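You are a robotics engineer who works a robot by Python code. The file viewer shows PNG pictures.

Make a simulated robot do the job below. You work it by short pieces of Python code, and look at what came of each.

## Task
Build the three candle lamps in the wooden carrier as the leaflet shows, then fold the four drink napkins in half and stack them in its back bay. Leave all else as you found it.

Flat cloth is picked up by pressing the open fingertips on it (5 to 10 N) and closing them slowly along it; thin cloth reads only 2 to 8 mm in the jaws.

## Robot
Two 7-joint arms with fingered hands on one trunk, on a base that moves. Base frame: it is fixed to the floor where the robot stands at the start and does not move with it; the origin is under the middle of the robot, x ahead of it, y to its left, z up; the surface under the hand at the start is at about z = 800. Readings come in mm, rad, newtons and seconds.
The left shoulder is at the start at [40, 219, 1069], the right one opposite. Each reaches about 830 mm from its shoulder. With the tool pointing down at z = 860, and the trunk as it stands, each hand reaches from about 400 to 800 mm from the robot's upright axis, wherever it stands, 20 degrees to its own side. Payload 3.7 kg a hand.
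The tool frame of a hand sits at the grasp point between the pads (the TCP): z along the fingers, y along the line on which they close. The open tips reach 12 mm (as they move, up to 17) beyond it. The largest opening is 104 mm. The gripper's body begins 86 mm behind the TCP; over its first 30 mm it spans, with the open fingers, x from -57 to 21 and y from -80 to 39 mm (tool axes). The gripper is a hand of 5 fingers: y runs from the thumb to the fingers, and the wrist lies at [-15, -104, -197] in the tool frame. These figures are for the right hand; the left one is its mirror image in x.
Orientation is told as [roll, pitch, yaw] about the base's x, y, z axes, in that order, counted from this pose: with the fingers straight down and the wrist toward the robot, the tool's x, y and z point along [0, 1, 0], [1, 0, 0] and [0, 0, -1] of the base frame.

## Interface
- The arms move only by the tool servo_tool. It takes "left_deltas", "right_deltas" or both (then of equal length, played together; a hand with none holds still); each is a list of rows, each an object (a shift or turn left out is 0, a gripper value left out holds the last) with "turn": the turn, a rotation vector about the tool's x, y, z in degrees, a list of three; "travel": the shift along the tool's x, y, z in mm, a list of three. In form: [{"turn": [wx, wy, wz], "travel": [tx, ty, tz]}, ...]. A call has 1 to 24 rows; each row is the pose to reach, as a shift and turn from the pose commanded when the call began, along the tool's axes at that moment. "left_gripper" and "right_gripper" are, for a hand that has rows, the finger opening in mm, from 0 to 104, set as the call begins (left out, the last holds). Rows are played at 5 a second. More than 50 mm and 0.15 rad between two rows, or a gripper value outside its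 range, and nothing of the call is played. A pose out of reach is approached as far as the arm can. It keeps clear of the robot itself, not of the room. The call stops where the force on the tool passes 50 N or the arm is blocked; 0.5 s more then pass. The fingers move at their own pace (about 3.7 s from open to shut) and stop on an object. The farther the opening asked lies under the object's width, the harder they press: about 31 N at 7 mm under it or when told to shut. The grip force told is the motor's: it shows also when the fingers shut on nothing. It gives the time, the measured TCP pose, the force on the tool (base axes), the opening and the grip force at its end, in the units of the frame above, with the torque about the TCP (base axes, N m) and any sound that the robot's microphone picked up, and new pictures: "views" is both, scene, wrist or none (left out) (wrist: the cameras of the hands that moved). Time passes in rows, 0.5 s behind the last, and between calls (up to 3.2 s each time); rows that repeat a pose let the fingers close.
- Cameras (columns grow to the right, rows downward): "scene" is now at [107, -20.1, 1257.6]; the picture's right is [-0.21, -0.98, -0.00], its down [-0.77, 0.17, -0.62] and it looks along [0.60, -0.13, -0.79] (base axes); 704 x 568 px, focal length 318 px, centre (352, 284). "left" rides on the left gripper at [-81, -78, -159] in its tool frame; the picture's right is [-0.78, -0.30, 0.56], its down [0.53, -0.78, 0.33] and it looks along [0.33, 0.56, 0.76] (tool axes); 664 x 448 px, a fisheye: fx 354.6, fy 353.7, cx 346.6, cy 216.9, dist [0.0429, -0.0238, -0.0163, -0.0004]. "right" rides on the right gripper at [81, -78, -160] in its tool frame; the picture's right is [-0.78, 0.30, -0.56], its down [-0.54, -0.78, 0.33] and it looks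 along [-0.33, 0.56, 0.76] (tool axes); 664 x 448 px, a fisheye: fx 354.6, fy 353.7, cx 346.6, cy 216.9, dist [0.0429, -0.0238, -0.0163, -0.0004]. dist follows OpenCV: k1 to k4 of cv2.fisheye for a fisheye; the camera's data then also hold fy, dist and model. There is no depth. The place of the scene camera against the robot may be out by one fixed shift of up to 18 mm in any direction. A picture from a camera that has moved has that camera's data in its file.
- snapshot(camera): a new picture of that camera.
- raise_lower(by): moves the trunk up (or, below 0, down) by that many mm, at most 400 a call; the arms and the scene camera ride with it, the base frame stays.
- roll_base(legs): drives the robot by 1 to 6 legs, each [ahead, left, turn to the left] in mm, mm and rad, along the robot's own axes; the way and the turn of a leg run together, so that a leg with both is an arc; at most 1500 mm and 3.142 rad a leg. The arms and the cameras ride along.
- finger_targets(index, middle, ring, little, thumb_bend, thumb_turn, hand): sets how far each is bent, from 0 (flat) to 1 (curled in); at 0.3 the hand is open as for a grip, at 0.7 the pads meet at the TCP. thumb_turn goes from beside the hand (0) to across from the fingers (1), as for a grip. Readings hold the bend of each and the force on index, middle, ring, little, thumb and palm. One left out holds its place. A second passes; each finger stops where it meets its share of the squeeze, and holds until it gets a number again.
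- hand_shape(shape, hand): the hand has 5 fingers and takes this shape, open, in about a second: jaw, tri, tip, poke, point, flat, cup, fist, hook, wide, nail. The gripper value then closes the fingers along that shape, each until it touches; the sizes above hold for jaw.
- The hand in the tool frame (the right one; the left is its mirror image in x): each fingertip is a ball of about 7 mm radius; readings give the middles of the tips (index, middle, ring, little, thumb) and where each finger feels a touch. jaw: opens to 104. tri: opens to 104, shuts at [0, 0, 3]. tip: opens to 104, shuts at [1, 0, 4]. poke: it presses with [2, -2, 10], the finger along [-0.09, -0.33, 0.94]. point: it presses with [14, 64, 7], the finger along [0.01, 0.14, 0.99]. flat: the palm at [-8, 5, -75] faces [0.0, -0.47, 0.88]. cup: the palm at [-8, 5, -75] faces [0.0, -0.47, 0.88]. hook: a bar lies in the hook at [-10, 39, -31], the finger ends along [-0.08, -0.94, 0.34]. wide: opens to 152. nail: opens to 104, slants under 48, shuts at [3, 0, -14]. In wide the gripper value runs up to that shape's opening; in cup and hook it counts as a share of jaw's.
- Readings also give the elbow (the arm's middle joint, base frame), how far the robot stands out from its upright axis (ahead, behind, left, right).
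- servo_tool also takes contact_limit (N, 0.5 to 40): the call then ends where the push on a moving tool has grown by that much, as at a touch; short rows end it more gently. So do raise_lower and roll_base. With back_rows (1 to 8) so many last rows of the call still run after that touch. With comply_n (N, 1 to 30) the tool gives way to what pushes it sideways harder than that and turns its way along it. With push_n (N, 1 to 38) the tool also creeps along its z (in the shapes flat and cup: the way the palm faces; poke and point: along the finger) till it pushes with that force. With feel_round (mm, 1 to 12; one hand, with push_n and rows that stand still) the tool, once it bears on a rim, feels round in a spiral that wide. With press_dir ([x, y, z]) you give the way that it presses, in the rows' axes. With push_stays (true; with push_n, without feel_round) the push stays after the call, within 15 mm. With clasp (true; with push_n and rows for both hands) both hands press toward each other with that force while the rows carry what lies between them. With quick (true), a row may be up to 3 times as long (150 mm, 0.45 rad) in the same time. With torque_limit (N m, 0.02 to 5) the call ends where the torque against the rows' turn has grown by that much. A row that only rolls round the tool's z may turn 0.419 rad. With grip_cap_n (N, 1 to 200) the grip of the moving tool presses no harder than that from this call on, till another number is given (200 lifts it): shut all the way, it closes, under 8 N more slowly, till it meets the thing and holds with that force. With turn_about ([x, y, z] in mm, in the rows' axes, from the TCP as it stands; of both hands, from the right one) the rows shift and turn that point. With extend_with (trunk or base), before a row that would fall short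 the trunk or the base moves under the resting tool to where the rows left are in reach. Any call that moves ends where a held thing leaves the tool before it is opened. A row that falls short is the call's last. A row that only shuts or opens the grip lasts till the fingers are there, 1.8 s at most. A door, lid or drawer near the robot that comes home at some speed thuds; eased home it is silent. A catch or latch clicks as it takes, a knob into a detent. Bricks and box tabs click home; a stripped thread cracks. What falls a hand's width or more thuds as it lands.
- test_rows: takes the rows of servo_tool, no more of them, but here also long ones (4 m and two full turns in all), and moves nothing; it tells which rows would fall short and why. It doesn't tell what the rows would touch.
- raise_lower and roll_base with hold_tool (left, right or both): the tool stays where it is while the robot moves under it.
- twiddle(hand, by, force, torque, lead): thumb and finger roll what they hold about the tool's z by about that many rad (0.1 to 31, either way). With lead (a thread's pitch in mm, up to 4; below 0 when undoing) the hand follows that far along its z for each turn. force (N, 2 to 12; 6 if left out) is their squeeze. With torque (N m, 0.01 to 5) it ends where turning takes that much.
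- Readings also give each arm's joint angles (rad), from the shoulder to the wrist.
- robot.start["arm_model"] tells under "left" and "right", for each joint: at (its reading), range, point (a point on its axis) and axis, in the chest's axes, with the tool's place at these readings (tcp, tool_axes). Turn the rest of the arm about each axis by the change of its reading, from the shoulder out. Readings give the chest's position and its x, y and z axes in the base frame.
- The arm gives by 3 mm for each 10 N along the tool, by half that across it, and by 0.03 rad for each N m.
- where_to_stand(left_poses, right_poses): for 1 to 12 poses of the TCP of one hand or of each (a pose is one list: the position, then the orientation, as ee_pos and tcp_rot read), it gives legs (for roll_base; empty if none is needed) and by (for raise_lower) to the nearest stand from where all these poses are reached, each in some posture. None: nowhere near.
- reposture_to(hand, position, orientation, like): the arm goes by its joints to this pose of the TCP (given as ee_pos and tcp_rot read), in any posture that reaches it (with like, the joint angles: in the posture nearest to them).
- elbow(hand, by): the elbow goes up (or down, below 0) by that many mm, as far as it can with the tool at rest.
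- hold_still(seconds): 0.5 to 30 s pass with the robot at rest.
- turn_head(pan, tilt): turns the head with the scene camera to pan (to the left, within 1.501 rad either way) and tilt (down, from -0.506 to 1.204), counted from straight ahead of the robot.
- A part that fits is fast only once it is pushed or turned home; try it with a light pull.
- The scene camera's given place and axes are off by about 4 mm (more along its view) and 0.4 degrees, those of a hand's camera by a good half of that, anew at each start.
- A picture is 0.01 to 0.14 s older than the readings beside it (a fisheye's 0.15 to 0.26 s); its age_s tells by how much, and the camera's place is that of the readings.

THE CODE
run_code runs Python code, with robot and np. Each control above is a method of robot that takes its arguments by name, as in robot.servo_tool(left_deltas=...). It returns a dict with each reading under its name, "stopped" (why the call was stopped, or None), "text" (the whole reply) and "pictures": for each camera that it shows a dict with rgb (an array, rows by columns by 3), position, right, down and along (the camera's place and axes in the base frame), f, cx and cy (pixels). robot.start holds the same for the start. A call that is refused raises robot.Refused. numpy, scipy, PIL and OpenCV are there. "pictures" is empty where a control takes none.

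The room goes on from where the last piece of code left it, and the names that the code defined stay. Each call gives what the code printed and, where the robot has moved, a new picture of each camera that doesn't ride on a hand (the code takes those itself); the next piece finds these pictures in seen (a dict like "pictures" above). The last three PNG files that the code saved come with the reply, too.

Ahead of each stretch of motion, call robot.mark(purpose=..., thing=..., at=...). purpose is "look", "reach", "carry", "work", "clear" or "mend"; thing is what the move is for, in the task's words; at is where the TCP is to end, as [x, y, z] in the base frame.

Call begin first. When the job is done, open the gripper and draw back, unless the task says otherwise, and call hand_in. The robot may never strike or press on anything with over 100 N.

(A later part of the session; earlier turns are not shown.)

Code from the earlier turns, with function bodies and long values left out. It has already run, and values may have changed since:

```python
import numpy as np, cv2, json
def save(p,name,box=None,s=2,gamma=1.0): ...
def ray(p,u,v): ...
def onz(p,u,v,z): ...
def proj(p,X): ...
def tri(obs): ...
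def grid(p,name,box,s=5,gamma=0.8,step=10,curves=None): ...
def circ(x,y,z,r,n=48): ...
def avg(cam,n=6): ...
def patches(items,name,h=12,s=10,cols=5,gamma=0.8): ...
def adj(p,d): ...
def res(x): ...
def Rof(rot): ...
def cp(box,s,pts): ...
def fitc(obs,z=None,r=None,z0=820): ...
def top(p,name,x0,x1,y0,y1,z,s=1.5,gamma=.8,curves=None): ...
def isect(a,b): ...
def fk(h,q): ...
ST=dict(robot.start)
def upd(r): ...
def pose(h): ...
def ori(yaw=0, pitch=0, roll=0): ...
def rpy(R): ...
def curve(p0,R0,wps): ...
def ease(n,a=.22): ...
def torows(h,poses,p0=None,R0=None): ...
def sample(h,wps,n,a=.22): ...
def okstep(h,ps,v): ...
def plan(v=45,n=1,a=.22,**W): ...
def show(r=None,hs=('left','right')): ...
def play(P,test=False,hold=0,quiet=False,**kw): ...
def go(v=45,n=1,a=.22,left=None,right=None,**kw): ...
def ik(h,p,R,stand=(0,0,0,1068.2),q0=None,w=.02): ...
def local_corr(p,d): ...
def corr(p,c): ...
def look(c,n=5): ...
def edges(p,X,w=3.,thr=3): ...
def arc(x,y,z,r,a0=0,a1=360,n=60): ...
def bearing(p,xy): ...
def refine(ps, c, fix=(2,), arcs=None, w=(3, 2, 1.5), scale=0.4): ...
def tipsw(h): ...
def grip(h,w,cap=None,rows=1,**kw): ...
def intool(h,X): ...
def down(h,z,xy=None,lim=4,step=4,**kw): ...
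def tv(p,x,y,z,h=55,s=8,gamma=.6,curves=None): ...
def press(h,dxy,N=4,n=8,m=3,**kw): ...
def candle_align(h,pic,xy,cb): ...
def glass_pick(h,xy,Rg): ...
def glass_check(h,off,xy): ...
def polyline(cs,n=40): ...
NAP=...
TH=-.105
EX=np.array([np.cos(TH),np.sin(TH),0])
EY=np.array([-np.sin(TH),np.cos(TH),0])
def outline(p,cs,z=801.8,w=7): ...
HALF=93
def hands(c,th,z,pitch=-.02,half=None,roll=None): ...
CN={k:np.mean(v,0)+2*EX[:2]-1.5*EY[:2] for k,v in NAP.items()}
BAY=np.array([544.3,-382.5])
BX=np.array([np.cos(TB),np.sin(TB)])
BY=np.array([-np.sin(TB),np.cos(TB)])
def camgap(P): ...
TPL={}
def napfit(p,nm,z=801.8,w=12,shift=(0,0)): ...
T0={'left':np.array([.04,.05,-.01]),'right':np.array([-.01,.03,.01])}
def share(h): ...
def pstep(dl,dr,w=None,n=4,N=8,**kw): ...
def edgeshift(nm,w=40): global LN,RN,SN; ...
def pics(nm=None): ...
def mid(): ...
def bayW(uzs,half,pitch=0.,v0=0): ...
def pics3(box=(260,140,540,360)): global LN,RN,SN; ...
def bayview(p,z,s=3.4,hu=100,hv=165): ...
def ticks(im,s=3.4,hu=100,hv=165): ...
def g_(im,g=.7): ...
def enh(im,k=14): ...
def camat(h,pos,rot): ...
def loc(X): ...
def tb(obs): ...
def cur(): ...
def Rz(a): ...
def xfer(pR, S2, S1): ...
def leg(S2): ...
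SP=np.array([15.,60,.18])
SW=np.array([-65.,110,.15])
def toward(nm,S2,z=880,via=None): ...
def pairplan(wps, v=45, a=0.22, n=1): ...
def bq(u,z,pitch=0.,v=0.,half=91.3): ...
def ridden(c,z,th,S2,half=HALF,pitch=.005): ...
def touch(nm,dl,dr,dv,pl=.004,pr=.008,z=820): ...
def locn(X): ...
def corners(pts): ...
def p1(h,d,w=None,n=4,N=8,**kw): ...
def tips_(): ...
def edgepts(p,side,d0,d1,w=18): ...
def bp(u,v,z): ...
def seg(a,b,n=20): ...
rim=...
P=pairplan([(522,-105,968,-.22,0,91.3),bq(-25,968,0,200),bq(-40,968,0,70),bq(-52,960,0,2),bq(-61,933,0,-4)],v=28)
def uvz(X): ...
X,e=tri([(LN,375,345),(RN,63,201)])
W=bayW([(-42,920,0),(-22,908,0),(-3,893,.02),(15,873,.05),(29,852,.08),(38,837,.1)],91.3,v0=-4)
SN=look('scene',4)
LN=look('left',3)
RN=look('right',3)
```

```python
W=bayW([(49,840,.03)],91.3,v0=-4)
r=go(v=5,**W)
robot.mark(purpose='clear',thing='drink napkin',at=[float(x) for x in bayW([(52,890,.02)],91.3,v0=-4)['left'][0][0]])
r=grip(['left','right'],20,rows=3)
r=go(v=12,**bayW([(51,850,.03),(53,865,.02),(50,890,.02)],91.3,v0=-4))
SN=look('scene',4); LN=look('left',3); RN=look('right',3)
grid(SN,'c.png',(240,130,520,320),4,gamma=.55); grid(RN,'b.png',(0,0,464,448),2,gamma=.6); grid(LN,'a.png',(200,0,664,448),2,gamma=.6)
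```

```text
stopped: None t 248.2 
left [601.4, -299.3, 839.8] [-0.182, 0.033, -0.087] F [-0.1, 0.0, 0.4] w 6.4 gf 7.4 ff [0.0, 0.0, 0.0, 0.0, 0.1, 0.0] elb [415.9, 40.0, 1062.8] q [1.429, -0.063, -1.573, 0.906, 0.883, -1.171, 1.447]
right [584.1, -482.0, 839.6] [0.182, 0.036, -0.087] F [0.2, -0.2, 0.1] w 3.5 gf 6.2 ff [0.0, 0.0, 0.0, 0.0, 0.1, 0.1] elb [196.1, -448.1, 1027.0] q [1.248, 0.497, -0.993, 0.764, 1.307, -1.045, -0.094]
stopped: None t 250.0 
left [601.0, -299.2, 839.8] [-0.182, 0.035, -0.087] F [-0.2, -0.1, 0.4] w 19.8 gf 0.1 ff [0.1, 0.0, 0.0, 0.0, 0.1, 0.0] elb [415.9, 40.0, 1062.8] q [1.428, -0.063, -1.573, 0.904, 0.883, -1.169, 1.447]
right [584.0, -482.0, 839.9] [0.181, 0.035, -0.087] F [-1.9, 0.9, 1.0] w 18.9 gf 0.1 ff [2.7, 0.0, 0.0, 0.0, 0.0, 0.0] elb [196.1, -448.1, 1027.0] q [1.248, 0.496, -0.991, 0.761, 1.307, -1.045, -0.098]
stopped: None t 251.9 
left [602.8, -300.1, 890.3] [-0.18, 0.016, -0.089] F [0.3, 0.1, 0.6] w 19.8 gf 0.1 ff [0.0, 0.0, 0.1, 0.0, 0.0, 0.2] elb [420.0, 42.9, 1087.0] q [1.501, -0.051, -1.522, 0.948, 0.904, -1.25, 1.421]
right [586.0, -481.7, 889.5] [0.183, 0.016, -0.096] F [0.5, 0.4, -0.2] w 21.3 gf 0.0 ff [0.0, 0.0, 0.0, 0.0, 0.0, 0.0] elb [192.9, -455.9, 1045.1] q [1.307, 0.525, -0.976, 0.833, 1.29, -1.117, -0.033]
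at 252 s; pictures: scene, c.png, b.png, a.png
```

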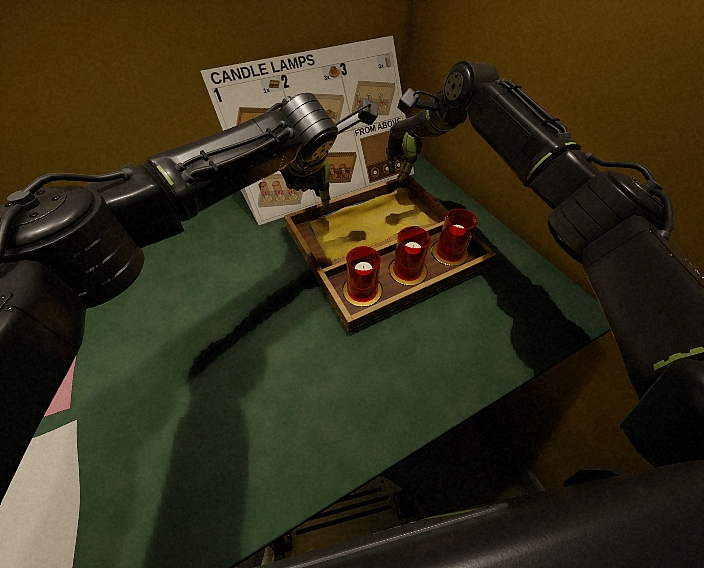

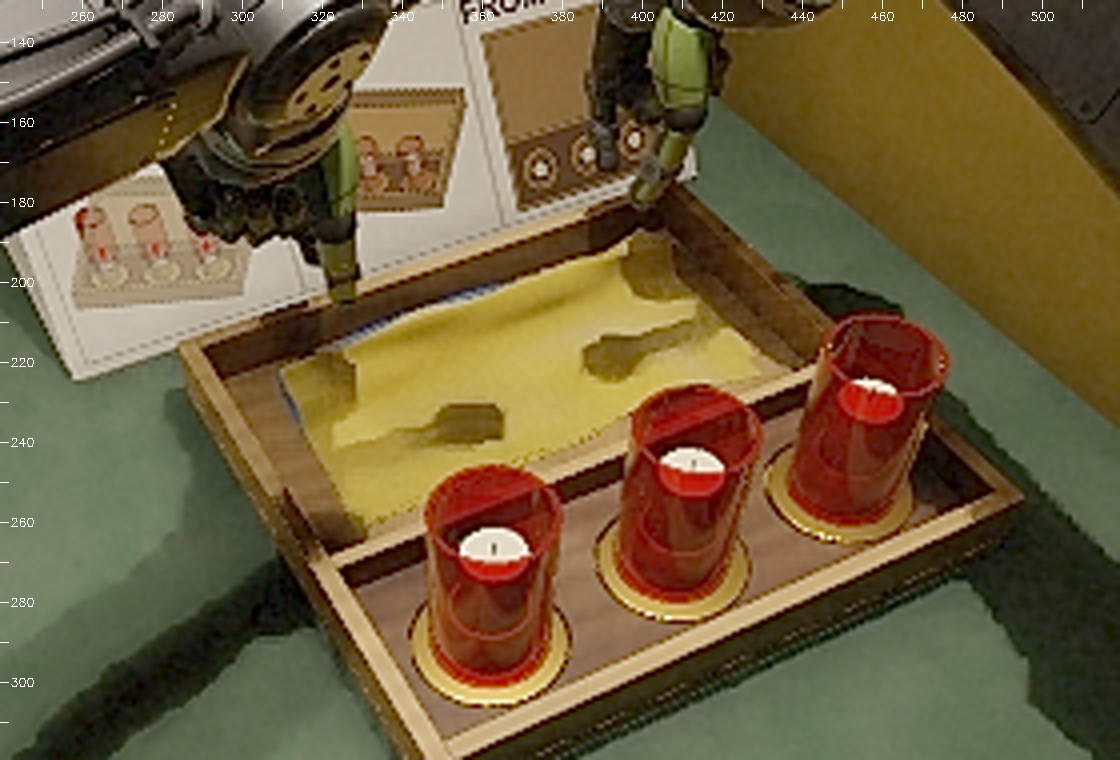

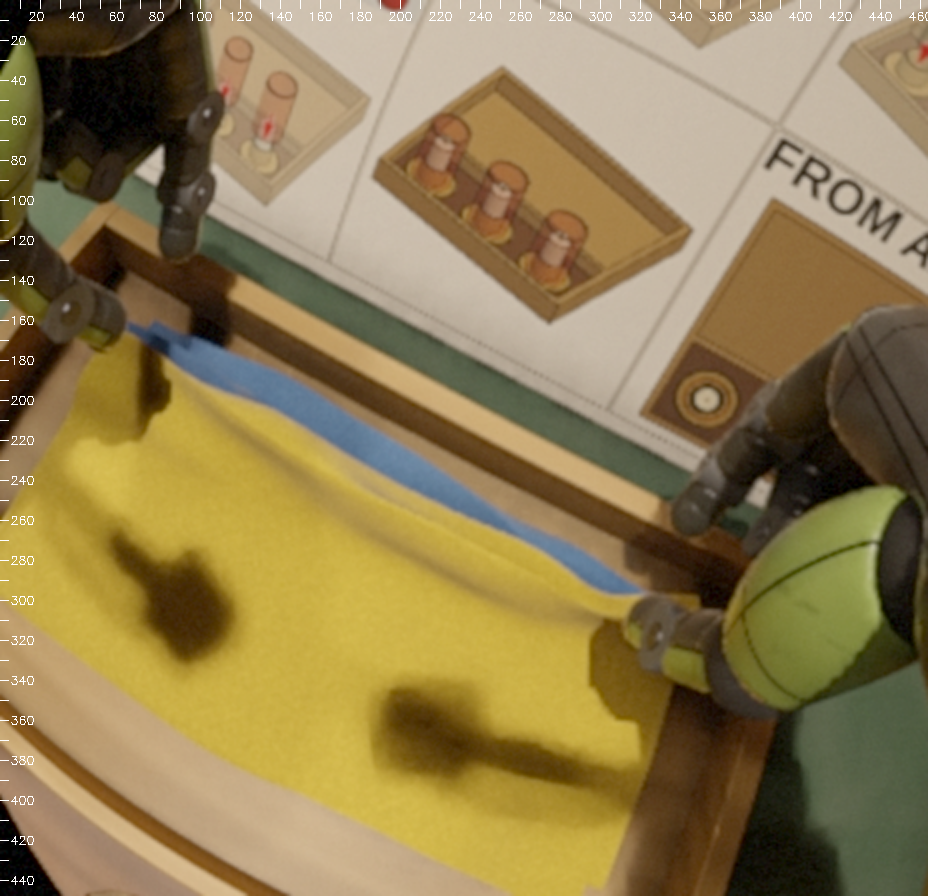

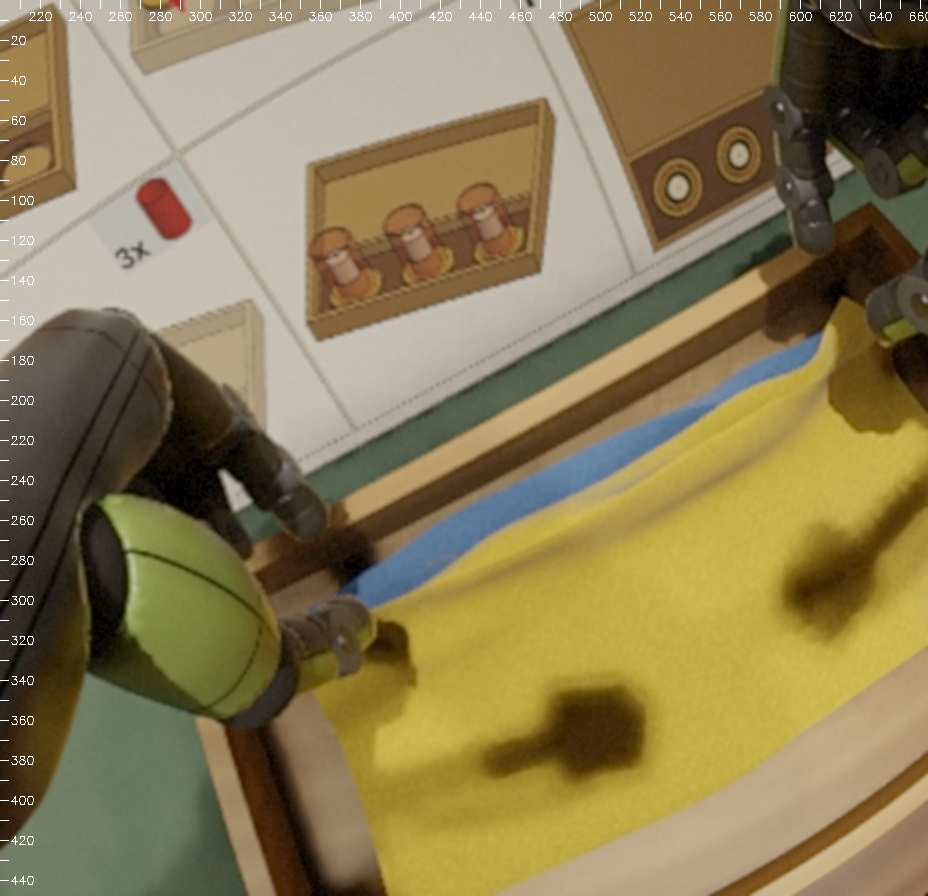

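```python
print(CN, SP, SW)
e=ridden(CN['pink'] if 'pink' in CN else None,880,TH,SP); print(np.round(e,2))
P=pairplan([bq(36,925,.02,25),bq(22,935,0,200),(630,-95,905,-.45,0,HALF),e],v=42)
print(camgap(P)); play(P,test=True)
for h in P: print(h,np.round([p for p,R in P[h]]).tolist())
print(leg(SP)); print({k:v for k,v in ST.items() if 'stand' in k or 'out' in k})
X=tri([(SN,259.5,224.5),(RN,0,0)]) 
print(onz(SN,259,224.5,801),onz(SN,244,194,801))
```

```text
{'blue': array([587.58,  34.8 ]), 'yel': array([312.08,  58.55]), 'pink': array([611.08, 319.55]), 'white': array([336.08, 342.55])} [15.   60.    0.18] [-65.   110.     0.15]
[669.02 -82.73 880.    -0.64   0.    93.  ]
[80. 80. 80. 80. 80. 80. 80. 80. 82. 83. 84. 84. 84. 84.]
14 rows: every row is in reach
left fingertips at the last pose, as now bent (base frame): [[738.0, -20.0, 876.0], [733.0, 7.0, 926.0], [740.0, 23.0, 930.0], [746.0, 33.0, 935.0], [710.0, 2.0, 877.0]]
right fingertips at the last pose, as now bent (base frame): [[626.0, -167.0, 875.0], [599.0, -168.0, 924.0], [586.0, -181.0, 929.0], [578.0, -190.0, 934.0], [598.0, -146.0, 876.0]]
left [[598.0, -293.0, 902.0], [592.0, -279.0, 920.0], [591.0, -257.0, 927.0], [591.0, -224.0, 930.0], [591.0, -187.0, 933.0], [591.0, -149.0, 934.0], [592.0, -114.0, 935.0], [594.0, -82.0, 934.0], [612.0, -51.0, 928.0], [641.0, -25.0, 917.0], [670.0, -11.0, 905.0], [694.0, -7.0, 895.0], [713.0, -7.0, 886.0], [725.0, -8.0, 880.0]]
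right [[582.0, -474.0, 902.0], [576.0, -461.0, 919.0], [574.0, -439.0, 927.0], [574.0, -406.0, 930.0], [575.0, -369.0, 933.0], [575.0, -331.0, 934.0], [576.0, -295.0, 935.0], [576.0, -264.0, 934.0], [579.0, -232.0, 928.0], [583.0, -201.0, 917.0], [589.0, -179.0, 905.0], [598.0, -167.0, 895.0], [607.0, -160.0, 886.0], [613.0, -157.0, 880.0]]
[-14.464660380174205, 61.81929460706804, 0.5349999999999999]
{'stands out': [740.0, 380.0, 270.0, 440.0], "right joints allow a turn about the tool's z of": [1.396, -0.349], "left joints allow a turn about the tool's z of": [1.571, -0.524]}
[ 695.67 -184.19  801.  ] [ 821.99 -196.68  801.  ]
at 252 s; pictures: scene
```

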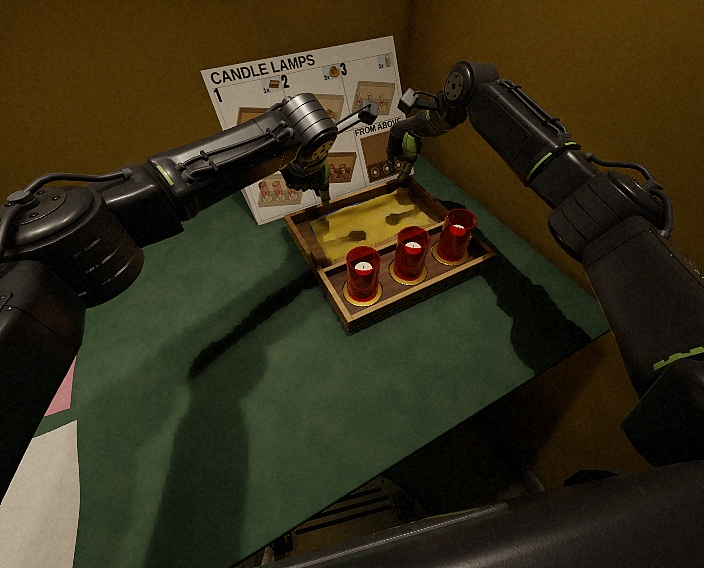

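```python
HH=hands(CN['pink'],TH,880,.005,HALF)
robot.mark(purpose='reach',thing='drink napkin',at=[float(x) for x in HH['left'][0]])
r=play(P,left_gripper=34,right_gripper=34)
if not r['stopped']:
    r=upd(robot.roll_base(legs=[leg(SP)])); show(r); print(cur(),mid())
LN=look('left',4); RN=look('right',4); SN=look('scene',4)
for n_,p_ in(('L',LN),('R',RN),('S',SN)): print(n_,napfit(p_,'pink',w=14))
pics('pink')
```

```text
stopped: None t 255.8 
left [724.5, -8.5, 880.3] [-0.178, 0.003, -0.642] F [0.0, -0.3, 0.5] w 33.0 gf 0.1 ff [0.0, 0.0, 0.1, 0.0, 0.0, 0.1] elb [440.2, 278.0, 1074.1] q [1.428, 0.709, -1.41, 1.114, 1.538, -0.923, 0.136]
right [611.9, -157.2, 879.1] [0.174, 0.0, -0.637] F [0.3, 0.3, 0.2] w 34.3 gf 0.1 ff [0.0, 0.0, 0.0, 0.0, 0.1, 0.1] elb [276.0, -325.0, 1028.1] q [1.3, 0.037, -1.269, 1.244, 0.602, -1.48, 1.447]
stopped: None t 258.1 
left [621.2, 408.0, 880.1] [-0.178, 0.004, -0.112] F [-0.1, 0.2, 0.4] w 33.0 gf 0.0 ff [0.0, 0.1, 0.0, 0.0, 0.0, 0.1] elb [231.1, 511.2, 1073.9] q [1.426, 0.709, -1.41, 1.114, 1.536, -0.922, 0.136]
right [599.6, 223.2, 878.7] [0.175, 0.0, -0.107] F [0.1, 0.1, 0.1] w 34.3 gf 0.0 ff [0.0, 0.1, 0.1, 0.1, 0.0, 0.0] elb [394.2, -92.1, 1028.0] q [1.3, 0.037, -1.269, 1.241, 0.602, -1.478, 1.445]
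[14.1  57.    0.17] (array([610.4, 315.6, 879.4]), np.float64(-0.11635516520687492), np.float64(93.02902772790868))
L {'far': (3.0, 59, -2), 'near': (0.9, 28, -8), 'right': (2.9, 35, 45), 'left': (5.4, 26, -12)}
R {'far': (2.4, 60, 0), 'near': (2.7, 37, 14), 'right': (3.1, 35, -9), 'left': (4.3, 38, 28)}
S {'far': (2.8, 33, 42), 'near': (-26.1, 23, -9), 'right': (0.0, 50, 4), 'left': (0.1, 30, -19)}
at 258 s; pictures: scene, a.png, b.png
```

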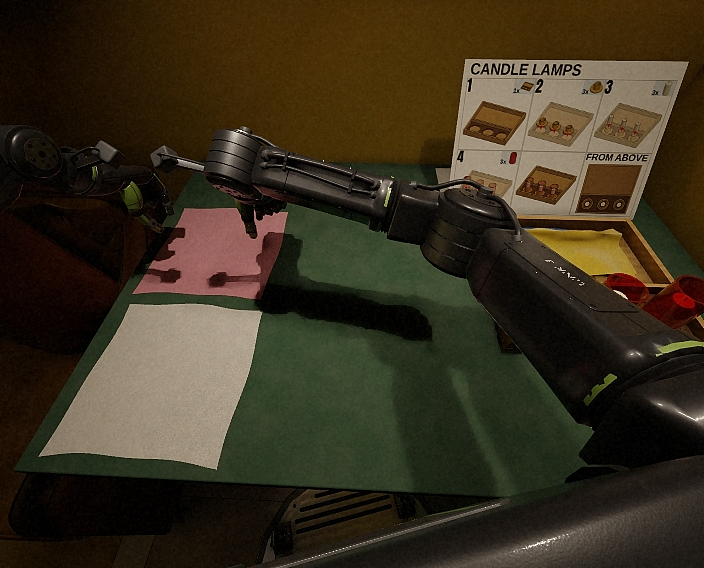

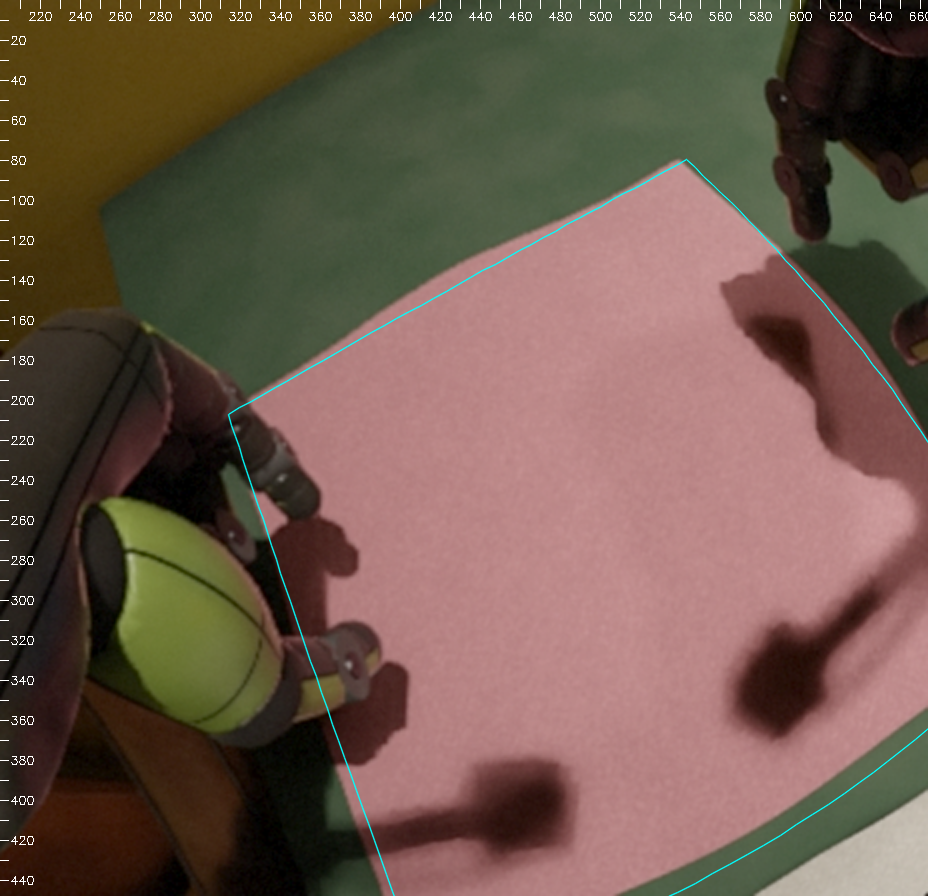

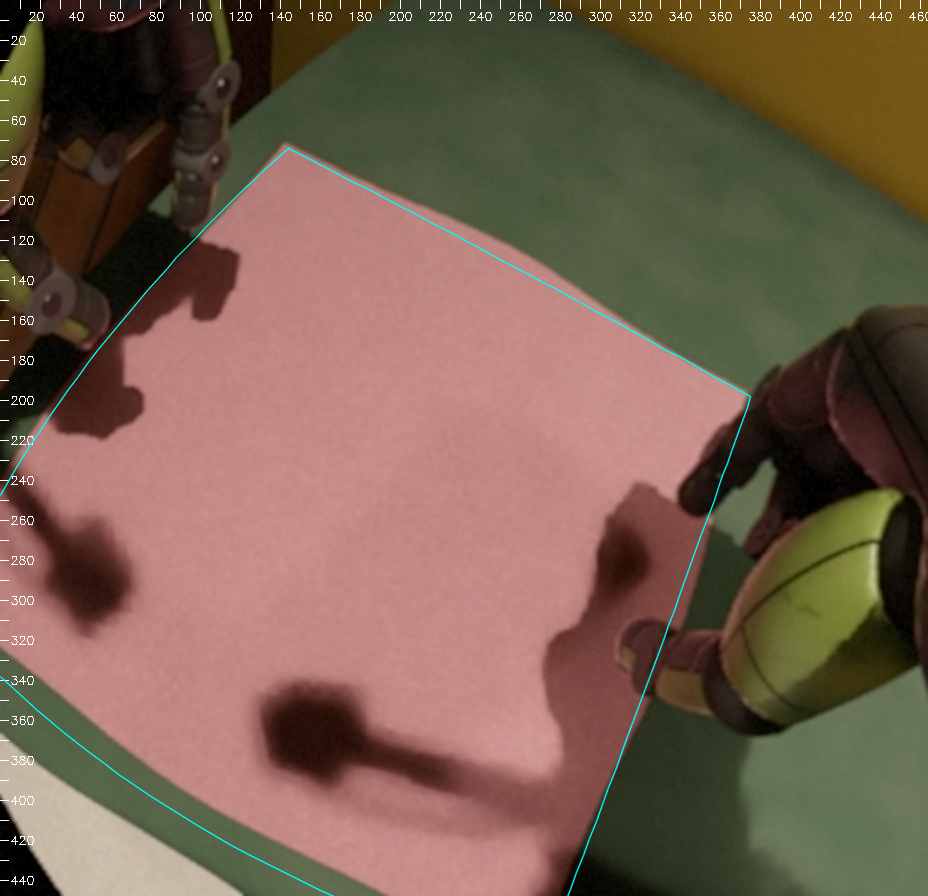

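```python
def midline(nm,fl,fr):
    # offsets of the napkin's true middle from CN, from the fits of both hand cameras
    e=lambda side,ax,s: np.interp(s,TPL[side][:,1-ax],TPL[side][:,ax])
    base=np.mean(NAP[nm],0)-CN[nm]
    dl=(e(1,0,92)+e(3,0,92))/2+(fl['far'][0]+fl['near'][0])/2+base@EX[:2]
    dr=(e(1,0,-92)+e(3,0,-92))/2+(fr['far'][0]+fr['near'][0])/2+base@EX[:2]
    dv=(e(0,1,0)+e(2,1,0))/2+np.mean([fl['left'][0],fl['right'][0],fr['left'][0],fr['right'][0]])+base@EY[:2]
    return dl,dr,dv,(e(0,1,0),e(2,1,0))
ml=midline('pink',napfit(LN,'pink',w=14),napfit(RN,'pink',w=14)); print(ml)
def touch2(nm,dl,dr,dv,pl=.002,pr=.005,z=820,v=16):
    c=CN[nm]+dv*EY[:2]; HL=hands(c+dl*EX[:2],TH,z,pl,HALF+2)['left']; HR=hands(c+dr*EX[:2],TH,z,pr,HALF+2)['right']
    robot.mark(purpose='reach',thing='drink napkin',at=[float(HL[0][0]),float(HL[0][1]),815.])
    r=go(v=v,left=[HL],right=[HR])
    for h in T0: T0[h]=np.array(ST[h+'_wrist_torque'])
    return pstep(0,0,n=6)
r=touch2('pink',*ml[:3])
```

```text
(np.float64(2.175989215475245), np.float64(2.5429893434310484), np.float64(0.8367138718804872), (np.float64(-131.3831782923201), np.float64(122.20660603608118)))
stopped: None t 259.5 
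left [623.4, 414.2, 819.6] [-0.18, 0.005, -0.105] F [-0.1, 0.0, 0.4] w 33.0 gf 0.1 ff [0.0, 0.0, 0.0, 0.0, 0.0, 0.1] elb [233.0, 503.0, 1044.8] q [1.314, 0.677, -1.396, 1.035, 1.529, -0.827, 0.072]
right [604.2, 225.5, 819.8] [0.182, 0.003, -0.105] F [0.2, 0.2, 0.2] w 34.3 gf 0.0 ff [0.0, 0.1, 0.0, 0.0, 0.0, 0.0] elb [384.0, -88.0, 999.0] q [1.206, 0.021, -1.304, 1.166, 0.527, -1.363, 1.461]
t 261.2 None
  left [623.6, 412.6, 815.0] [-0.178, -0.004, -0.105] F [-1.1, 0.8, 8.8] T [0.07, 0.26, -0.04] w 34.8 share [ 1.05 -1.2 ] tips [-0.1, 23.8, 4.0] [0.3, -24.7, 2.9] 0.0 1.6
  right [604.5, 226.8, 815.5] [0.182, -0.007, -0.108] F [-0.2, -2.1, 8.3] T [-0.08, -0.05, -0.03] w 32.3 share [0.22 0.  ] tips [-0.1, 22.9, 4.0] [0.3, -24.5, 3.2] 0.0 2.1
at 261 s; pictures: scene
```

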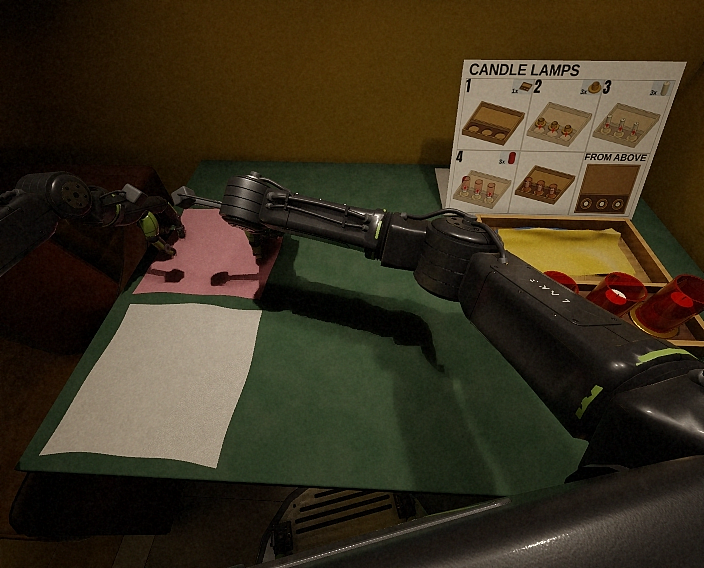

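```python
print(T0); print(r['text'][:2500])
LN=look('left',4); RN=look('right',4); pics('pink')
```

```text
{'left': array([0.03, 0.01, 0.01]), 'right': array([-0.04,  0.05,  0.  ])}
time: 261.2
left_ee_pos: [623.6, 412.6, 815.0]
left_tcp_rot: [-0.178, -0.004, -0.105]
left_force: [-1.1, 0.8, 8.8]
left_mean force: [-0.11, 1.0, 5.13]
left_wrist_torque: [0.07, 0.26, -0.04]
left_gripper_width: 34.8
left_grip_force: 0.0
left_shape: tip
left_bend: [0.57, 0.93, 0.95, 0.96, 0.56, 1.0]
left_finger forces: [0.0, 0.0, 0.1, 0.0, 1.6, 0.0]
left_fingertips: [[-0.1, 23.8, 4.0], [8.4, -3.2, -47.5], [24.6, -7.2, -54.3], [35.8, -8.1, -62.4], [0.3, -24.7, 2.9]]
left_touch: [-, -, -, -, [5.8, -27.0, 11.6]]
left_joint angles: [1.299, 0.668, -1.391, 1.019, 1.527, -0.81, 0.059]
left_elbow: [234.0, 501.1, 1041.1]
right_ee_pos: [604.5, 226.8, 815.5]
right_tcp_rot: [0.182, -0.007, -0.108]
right_force: [-0.2, -2.1, 8.3]
right_mean force: [0.19, -0.92, 6.0]
right_wrist_torque: [-0.08, -0.05, -0.03]
right_gripper_width: 32.3
right_grip_force: 0.1
right_shape: tip
right_bend: [0.57, 0.93, 0.95, 0.96, 0.57, 1.0]
right_finger forces: [0.0, 0.1, 0.0, 0.0, 2.1, 0.1]
right_fingertips: [[-0.1, 22.9, 4.0], [-8.0, -3.9, -47.7], [-24.7, -7.2, -54.5], [-36.2, -8.7, -62.2], [0.3, -24.5, 3.2]]
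right_touch: [-, -, -, -, [-5.7, -27.3, 11.0]]
right_joint angles: [1.197, 0.009, -1.307, 1.145, 0.511, -1.347, 1.463]
right_elbow: [383.0, -85.3, 995.8]
left joints allow a turn about the tool's z of: [0.524, -1.571]
right joints allow a turn about the tool's z of: [0.698, -1.745]
trunk travel left (down, up): [-344.0, 127.0]
robot x, y, heading: [14.1, 57.0, 0.174]
stands out: [710.0, 380.0, 470.0, 280.0]
chest position: [15.9, 57.5, 1106.7]
chest axes: [[0.9848, 0.174, -0.0005], [-0.174, 0.9848, -0.0008], [0.0004, 0.0008, 1.0]]
head pan, tilt: [-0.216, 0.906]
at 261 s; pictures: a.png, b.png
```

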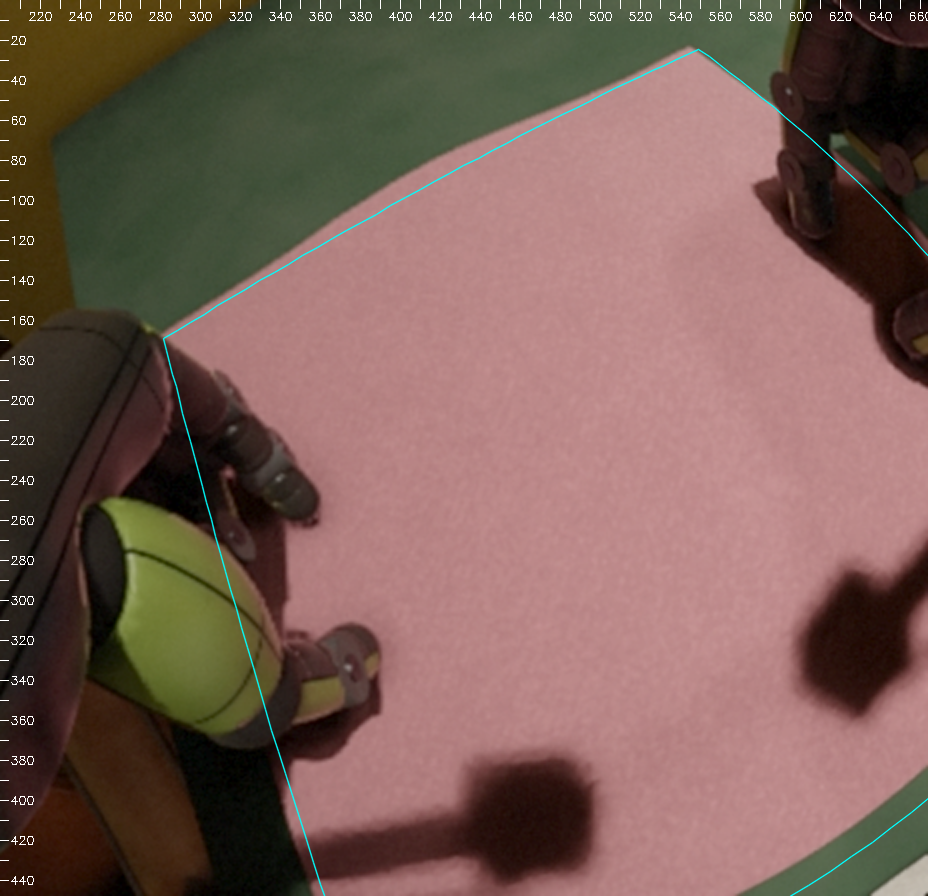

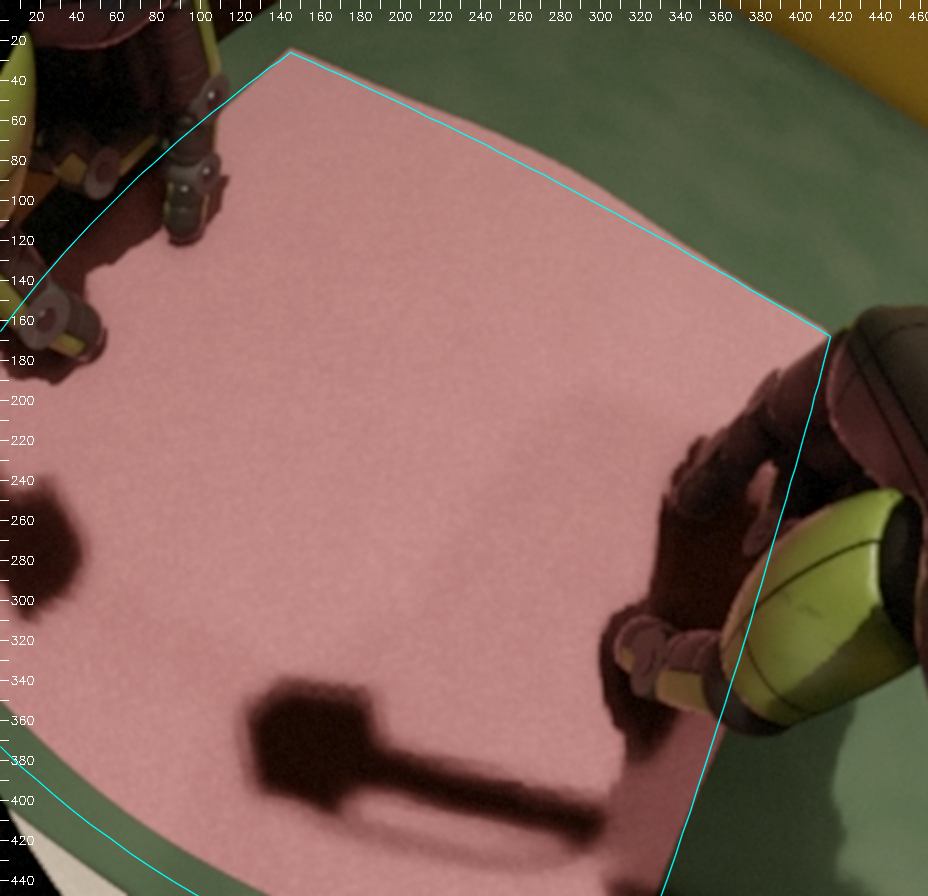

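```python
def balance(tries=3,lo=.42,hi=.88):
    for k in range(tries):
        s={h:share(h)[0] for h in('left','right')}
        if all(lo<x<hi for x in s.values()): return True
        d={h:0 if lo<x<hi else float(np.clip((x-.66)*.022,-.009,.009)) for h,x in s.items()}
        print('trim',d); pstep(d['left'],d['right'],n=2,N=9)
    return all(lo<share(h)[0]<hi for h in('left','right'))
robot.mark(purpose='work',thing='drink napkin',at=[623.,412.,814.])
ok=balance()
if ok:
    r=pstep(0,0,w=0,n=9,N=8)
LN=look('left',4); RN=look('right',4); pics('pink')
```

```text
trim {'left': 0.008639781667284976, 'right': -0.009}
t 262.1 None
  left [623.6, 412.9, 815.5] [-0.18, 0.003, -0.103] F [-1.2, 1.6, 9.0] T [0.08, 0.11, 0.0] w 29.7 share [ 0.69 -1.4 ] tips [-0.1, 23.8, 4.0] [0.2, -25.0, 4.2] 0.7 1.1
  right [603.7, 226.6, 815.3] [0.181, -0.007, -0.106] F [-0.3, -1.9, 8.7] T [-0.07, 0.15, 0.0] w 35.2 share [ 0.72 -0.1 ] tips [-0.5, 23.3, 4.7] [0.3, -24.5, 3.2] 0.0 6.3
t 268.8 None
  left [622.9, 411.5, 814.7] [-0.183, 0.005, -0.103] F [-4.0, -1.6, 8.3] T [0.0, 0.22, 0.03] w 0.0 share [ 1.73 -3.8 ] tips [-2.7, -6.6, 1.3] [1.0, -14.2, 3.1] 0.0 0.0
  right [602.1, 228.9, 814.7] [0.185, -0.01, -0.105] F [-2.9, 0.4, 8.4] T [-0.06, -0.04, -0.02] w 2.4 share [-0.01 -2.9 ] tips [-0.1, 14.6, 3.0] [0.0, 1.7, 4.6] 0.0 0.1
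at 269 s; pictures: scene, a.png, b.png
```

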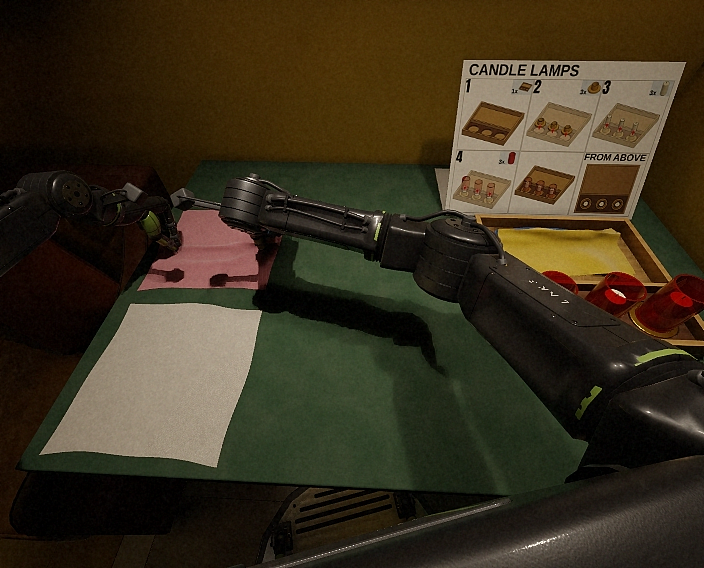

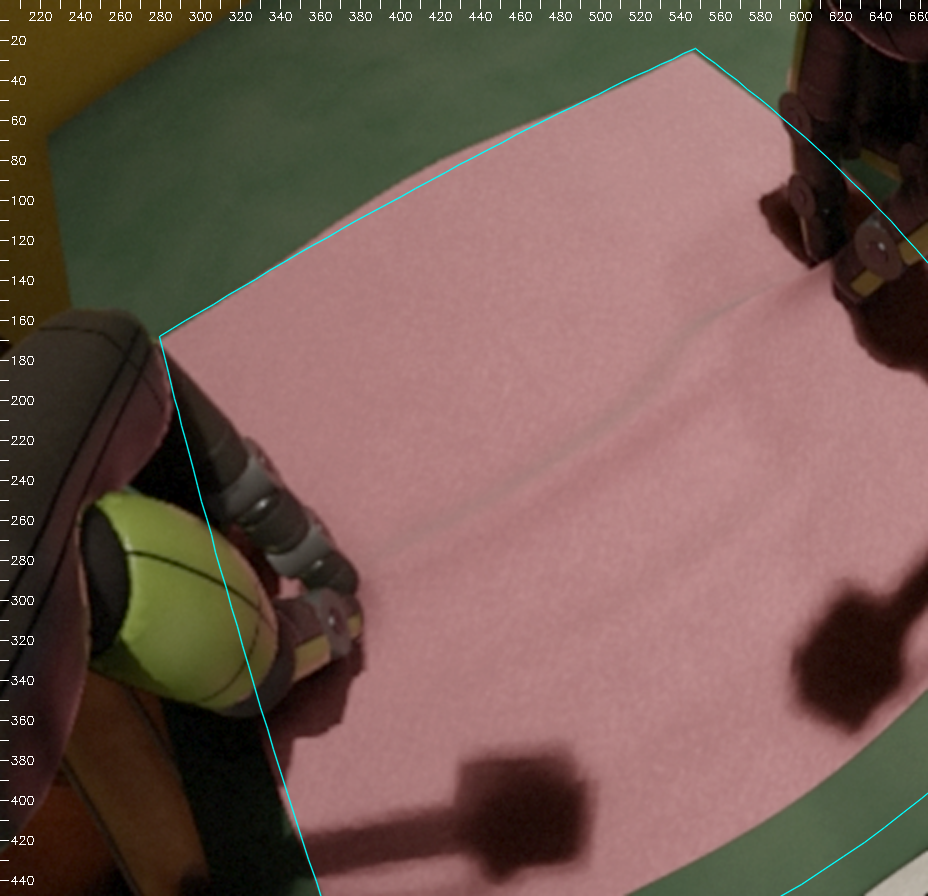

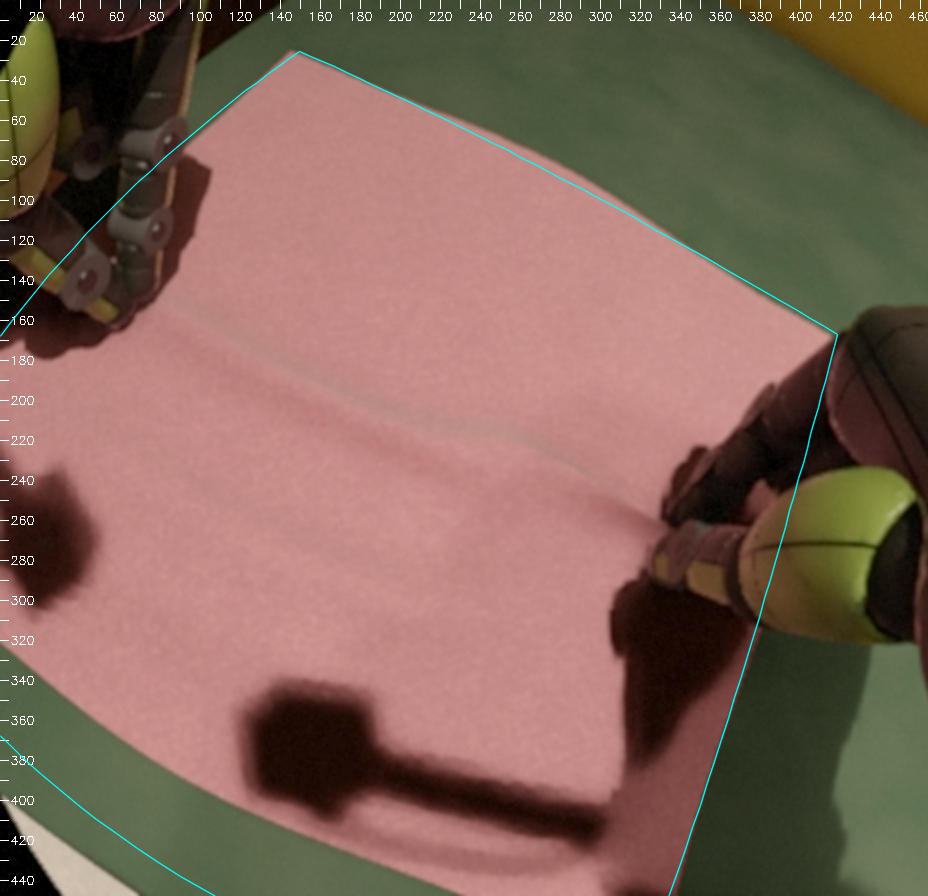

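```python
c0=np.r_[np.mean(NAP['pink'],0),802]
SN=look('scene',5); show(); tips_()
def edgepts(p,side,d0,d1,w=18):
    ref=TPL[side]; s=np.arange(-115,116,15.); v=np.interp(s,ref[:,1],ref[:,0])+np.interp(s,[-120,120],[d0,d1])
    X=c0+v[:,None]*EX+s[:,None]*EY; E=edges(p,X,w,thr=8)
    Q=np.array([onz(p,a,b,802) for a,b in E])-c0; return np.c_[Q@EY,Q@EX].round(0).astype(int).tolist()
print('near S',edgepts(SN,3,18,15,4)); print('near L',edgepts(LN,3,18,15,18)); print('near R',edgepts(RN,3,18,15,18)); print('far L',edgepts(LN,1,0,0,14)); print('far R',edgepts(RN,1,0,0,14))
grid(LN,'a.png',(300,220,460,360),6,gamma=.5); grid(RN,'b.png',(250,190,410,330),6,gamma=.5); grid(SN,'c.png',(120,190,310,320),6,gamma=.5)
```

```text
left [622.9, 411.5, 814.7] [-0.183, 0.005, -0.103] F [-4.0, -1.6, 8.3] w 0.0 gf 15.1 ff [0.0, 0.0, 0.0, 0.1, 0.0, 0.1] elb [235.2, 499.1, 1039.8] q [1.299, 0.66, -1.386, 1.007, 1.531, -0.824, 0.056]
right [602.1, 228.9, 814.7] [0.185, -0.01, -0.105] F [-2.9, 0.4, 8.4] w 2.4 gf 14.8 ff [0.0, 0.0, 0.0, 0.0, 0.1, 0.1] elb [382.0, -84.1, 995.2] q [1.192, 0.007, -1.307, 1.147, 0.504, -1.346, 1.466]
left 0 -2.5 88.3 11.9 | left 4 -10.1 91.6 9.5 | right 0 17.2 -92.1 9.9 | right 4 4.3 -91.7 8.2 | 
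near S [[-114, -100], [-99, -101], [-84, -99], [-69, -100], [-54, -100], [-38, -98], [-23, -99], [-10, -104], [5, -105], [20, -105], [34, -106], [49, -107], [64, -108], [78, -109], [93, -112], [107, -116]]
near L [[-25, -103], [-10, -105], [5, -106], [20, -106], [35, -107], [50, -107]]
near R [[-55, -99], [-40, -100], [-25, -101], [-10, -103], [5, -104], [20, -104], [35, -104], [50, -104]]
far L [[-115, 127], [-100, 126], [-85, 126], [-70, 127], [-55, 128], [-40, 130], [-25, 132], [-10, 134], [5, 134], [20, 133], [35, 132], [50, 130], [65, 128], [80, 126], [95, 126], [110, 125]]
far R [[-115, 125], [-100, 125], [-85, 125], [-70, 126], [-55, 128], [-40, 130], [-25, 132], [-10, 133], [5, 134], [20, 133], [35, 132], [50, 130], [65, 128], [80, 126], [95, 126], [109, 125]]
at 269 s; pictures: a.png, b.png, c.png
```

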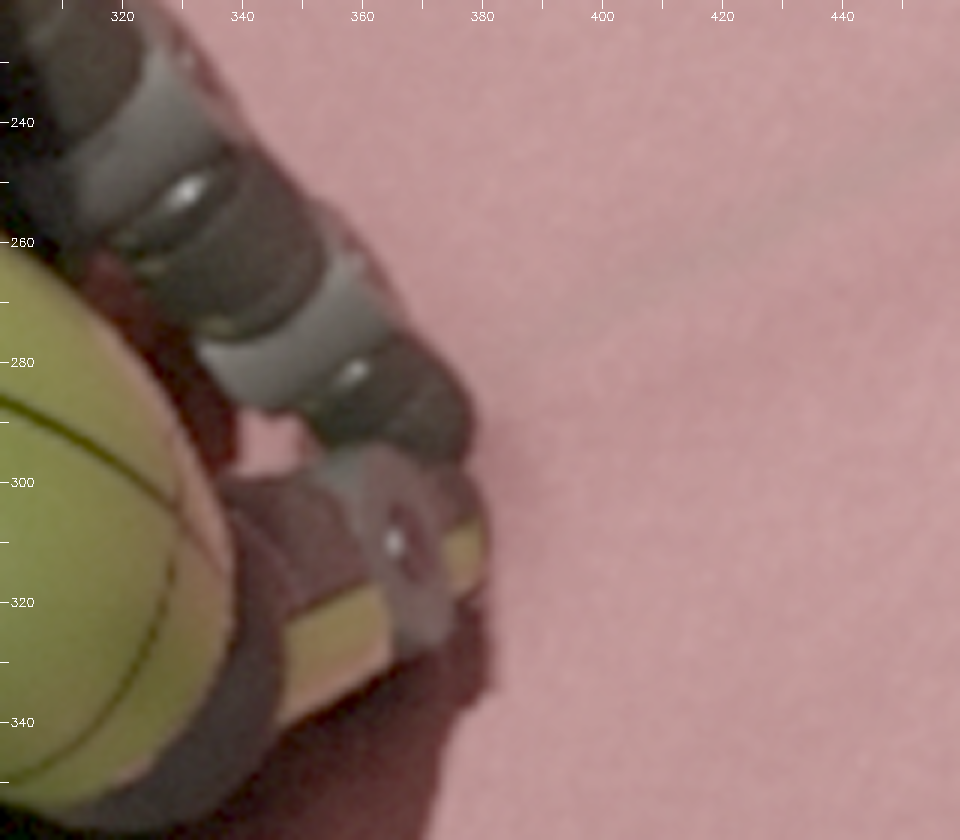

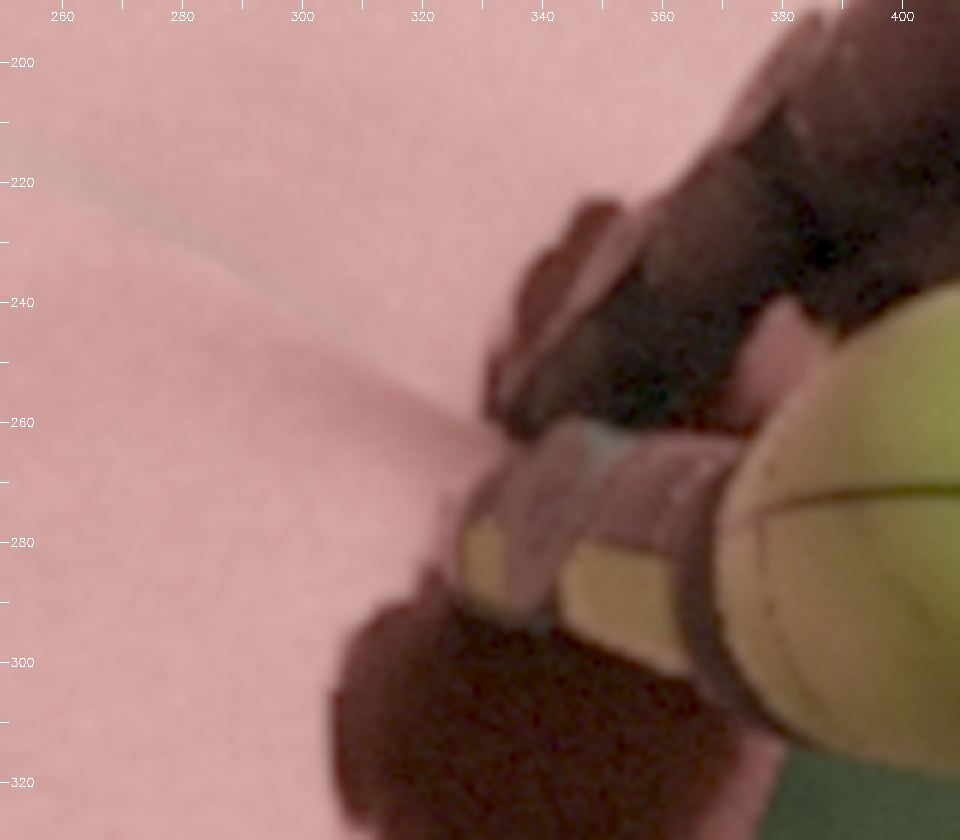

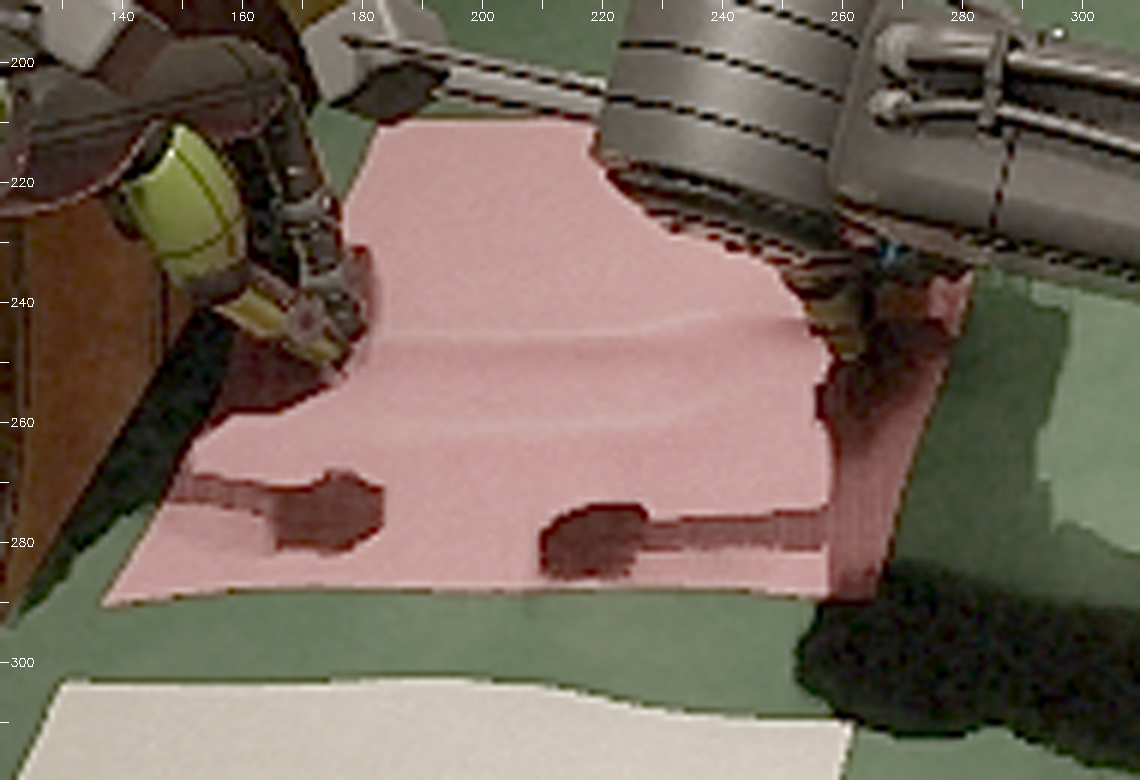

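```python
robot.mark(purpose='mend',thing='drink napkin',at=[627.,412.,815.])
tn=[float(np.degrees(.005)),0,0]
rows=[{'travel':[0,0,-6],'turn':tn},{'travel':[0,1,-10],'turn':tn},{'travel':[0,3,-11],'turn':tn},{'travel':[0,4,-11],'turn':tn},{'travel':[0,4,-10],'turn':tn},{'travel':[0,4,-9],'turn':tn},{'travel':[0,4,-8],'turn':tn}]
r=upd(robot.servo_tool(left_deltas=rows,left_gripper=38)); show(r,['left']); T0['left']=np.array(ST['left_wrist_torque'])
tips_(); SN=look('scene',5); LN=look('left',3); RN=look('right',3)
print('near S',edgepts(SN,3,18,15,4)); print('far L',edgepts(LN,1,0,0,14))
grid(LN,'a.png',(260,180,500,400),4,gamma=.5); grid(SN,'c.png',(120,190,310,320),6,gamma=.5)
```

```text
stopped: None t 270.6 
left [627.0, 414.0, 817.4] [-0.183, 0.014, -0.108] F [-0.3, 0.1, 0.6] w 37.4 gf 0.0 ff [0.0, 0.0, 0.0, 0.1, 0.0, 0.0] elb [239.0, 496.0, 1042.1] q [1.307, 0.644, -1.375, 0.976, 1.541, -0.845, 0.03]
left 0 33.3 93.7 11.6 | left 4 -19.1 94.1 13.8 | right 0 17.6 -92.1 9.8 | right 4 4.7 -91.7 8.2 | 
near S [[-114, -102], [-99, -101], [-84, -99], [-69, -100], [-54, -100], [-38, -97], [-23, -97], [-10, -104], [5, -105], [20, -105], [34, -106], [49, -107], [64, -108], [78, -109], [93, -112], [107, -115]]
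far L [[-114, 125], [-99, 125], [-84, 125], [-70, 126], [-54, 127], [-39, 129], [-25, 131], [-10, 132], [5, 133], [20, 132], [35, 131], [50, 129], [65, 127], [80, 125], [95, 125], [110, 124]]
at 271 s; pictures: scene, a.png, c.png
```

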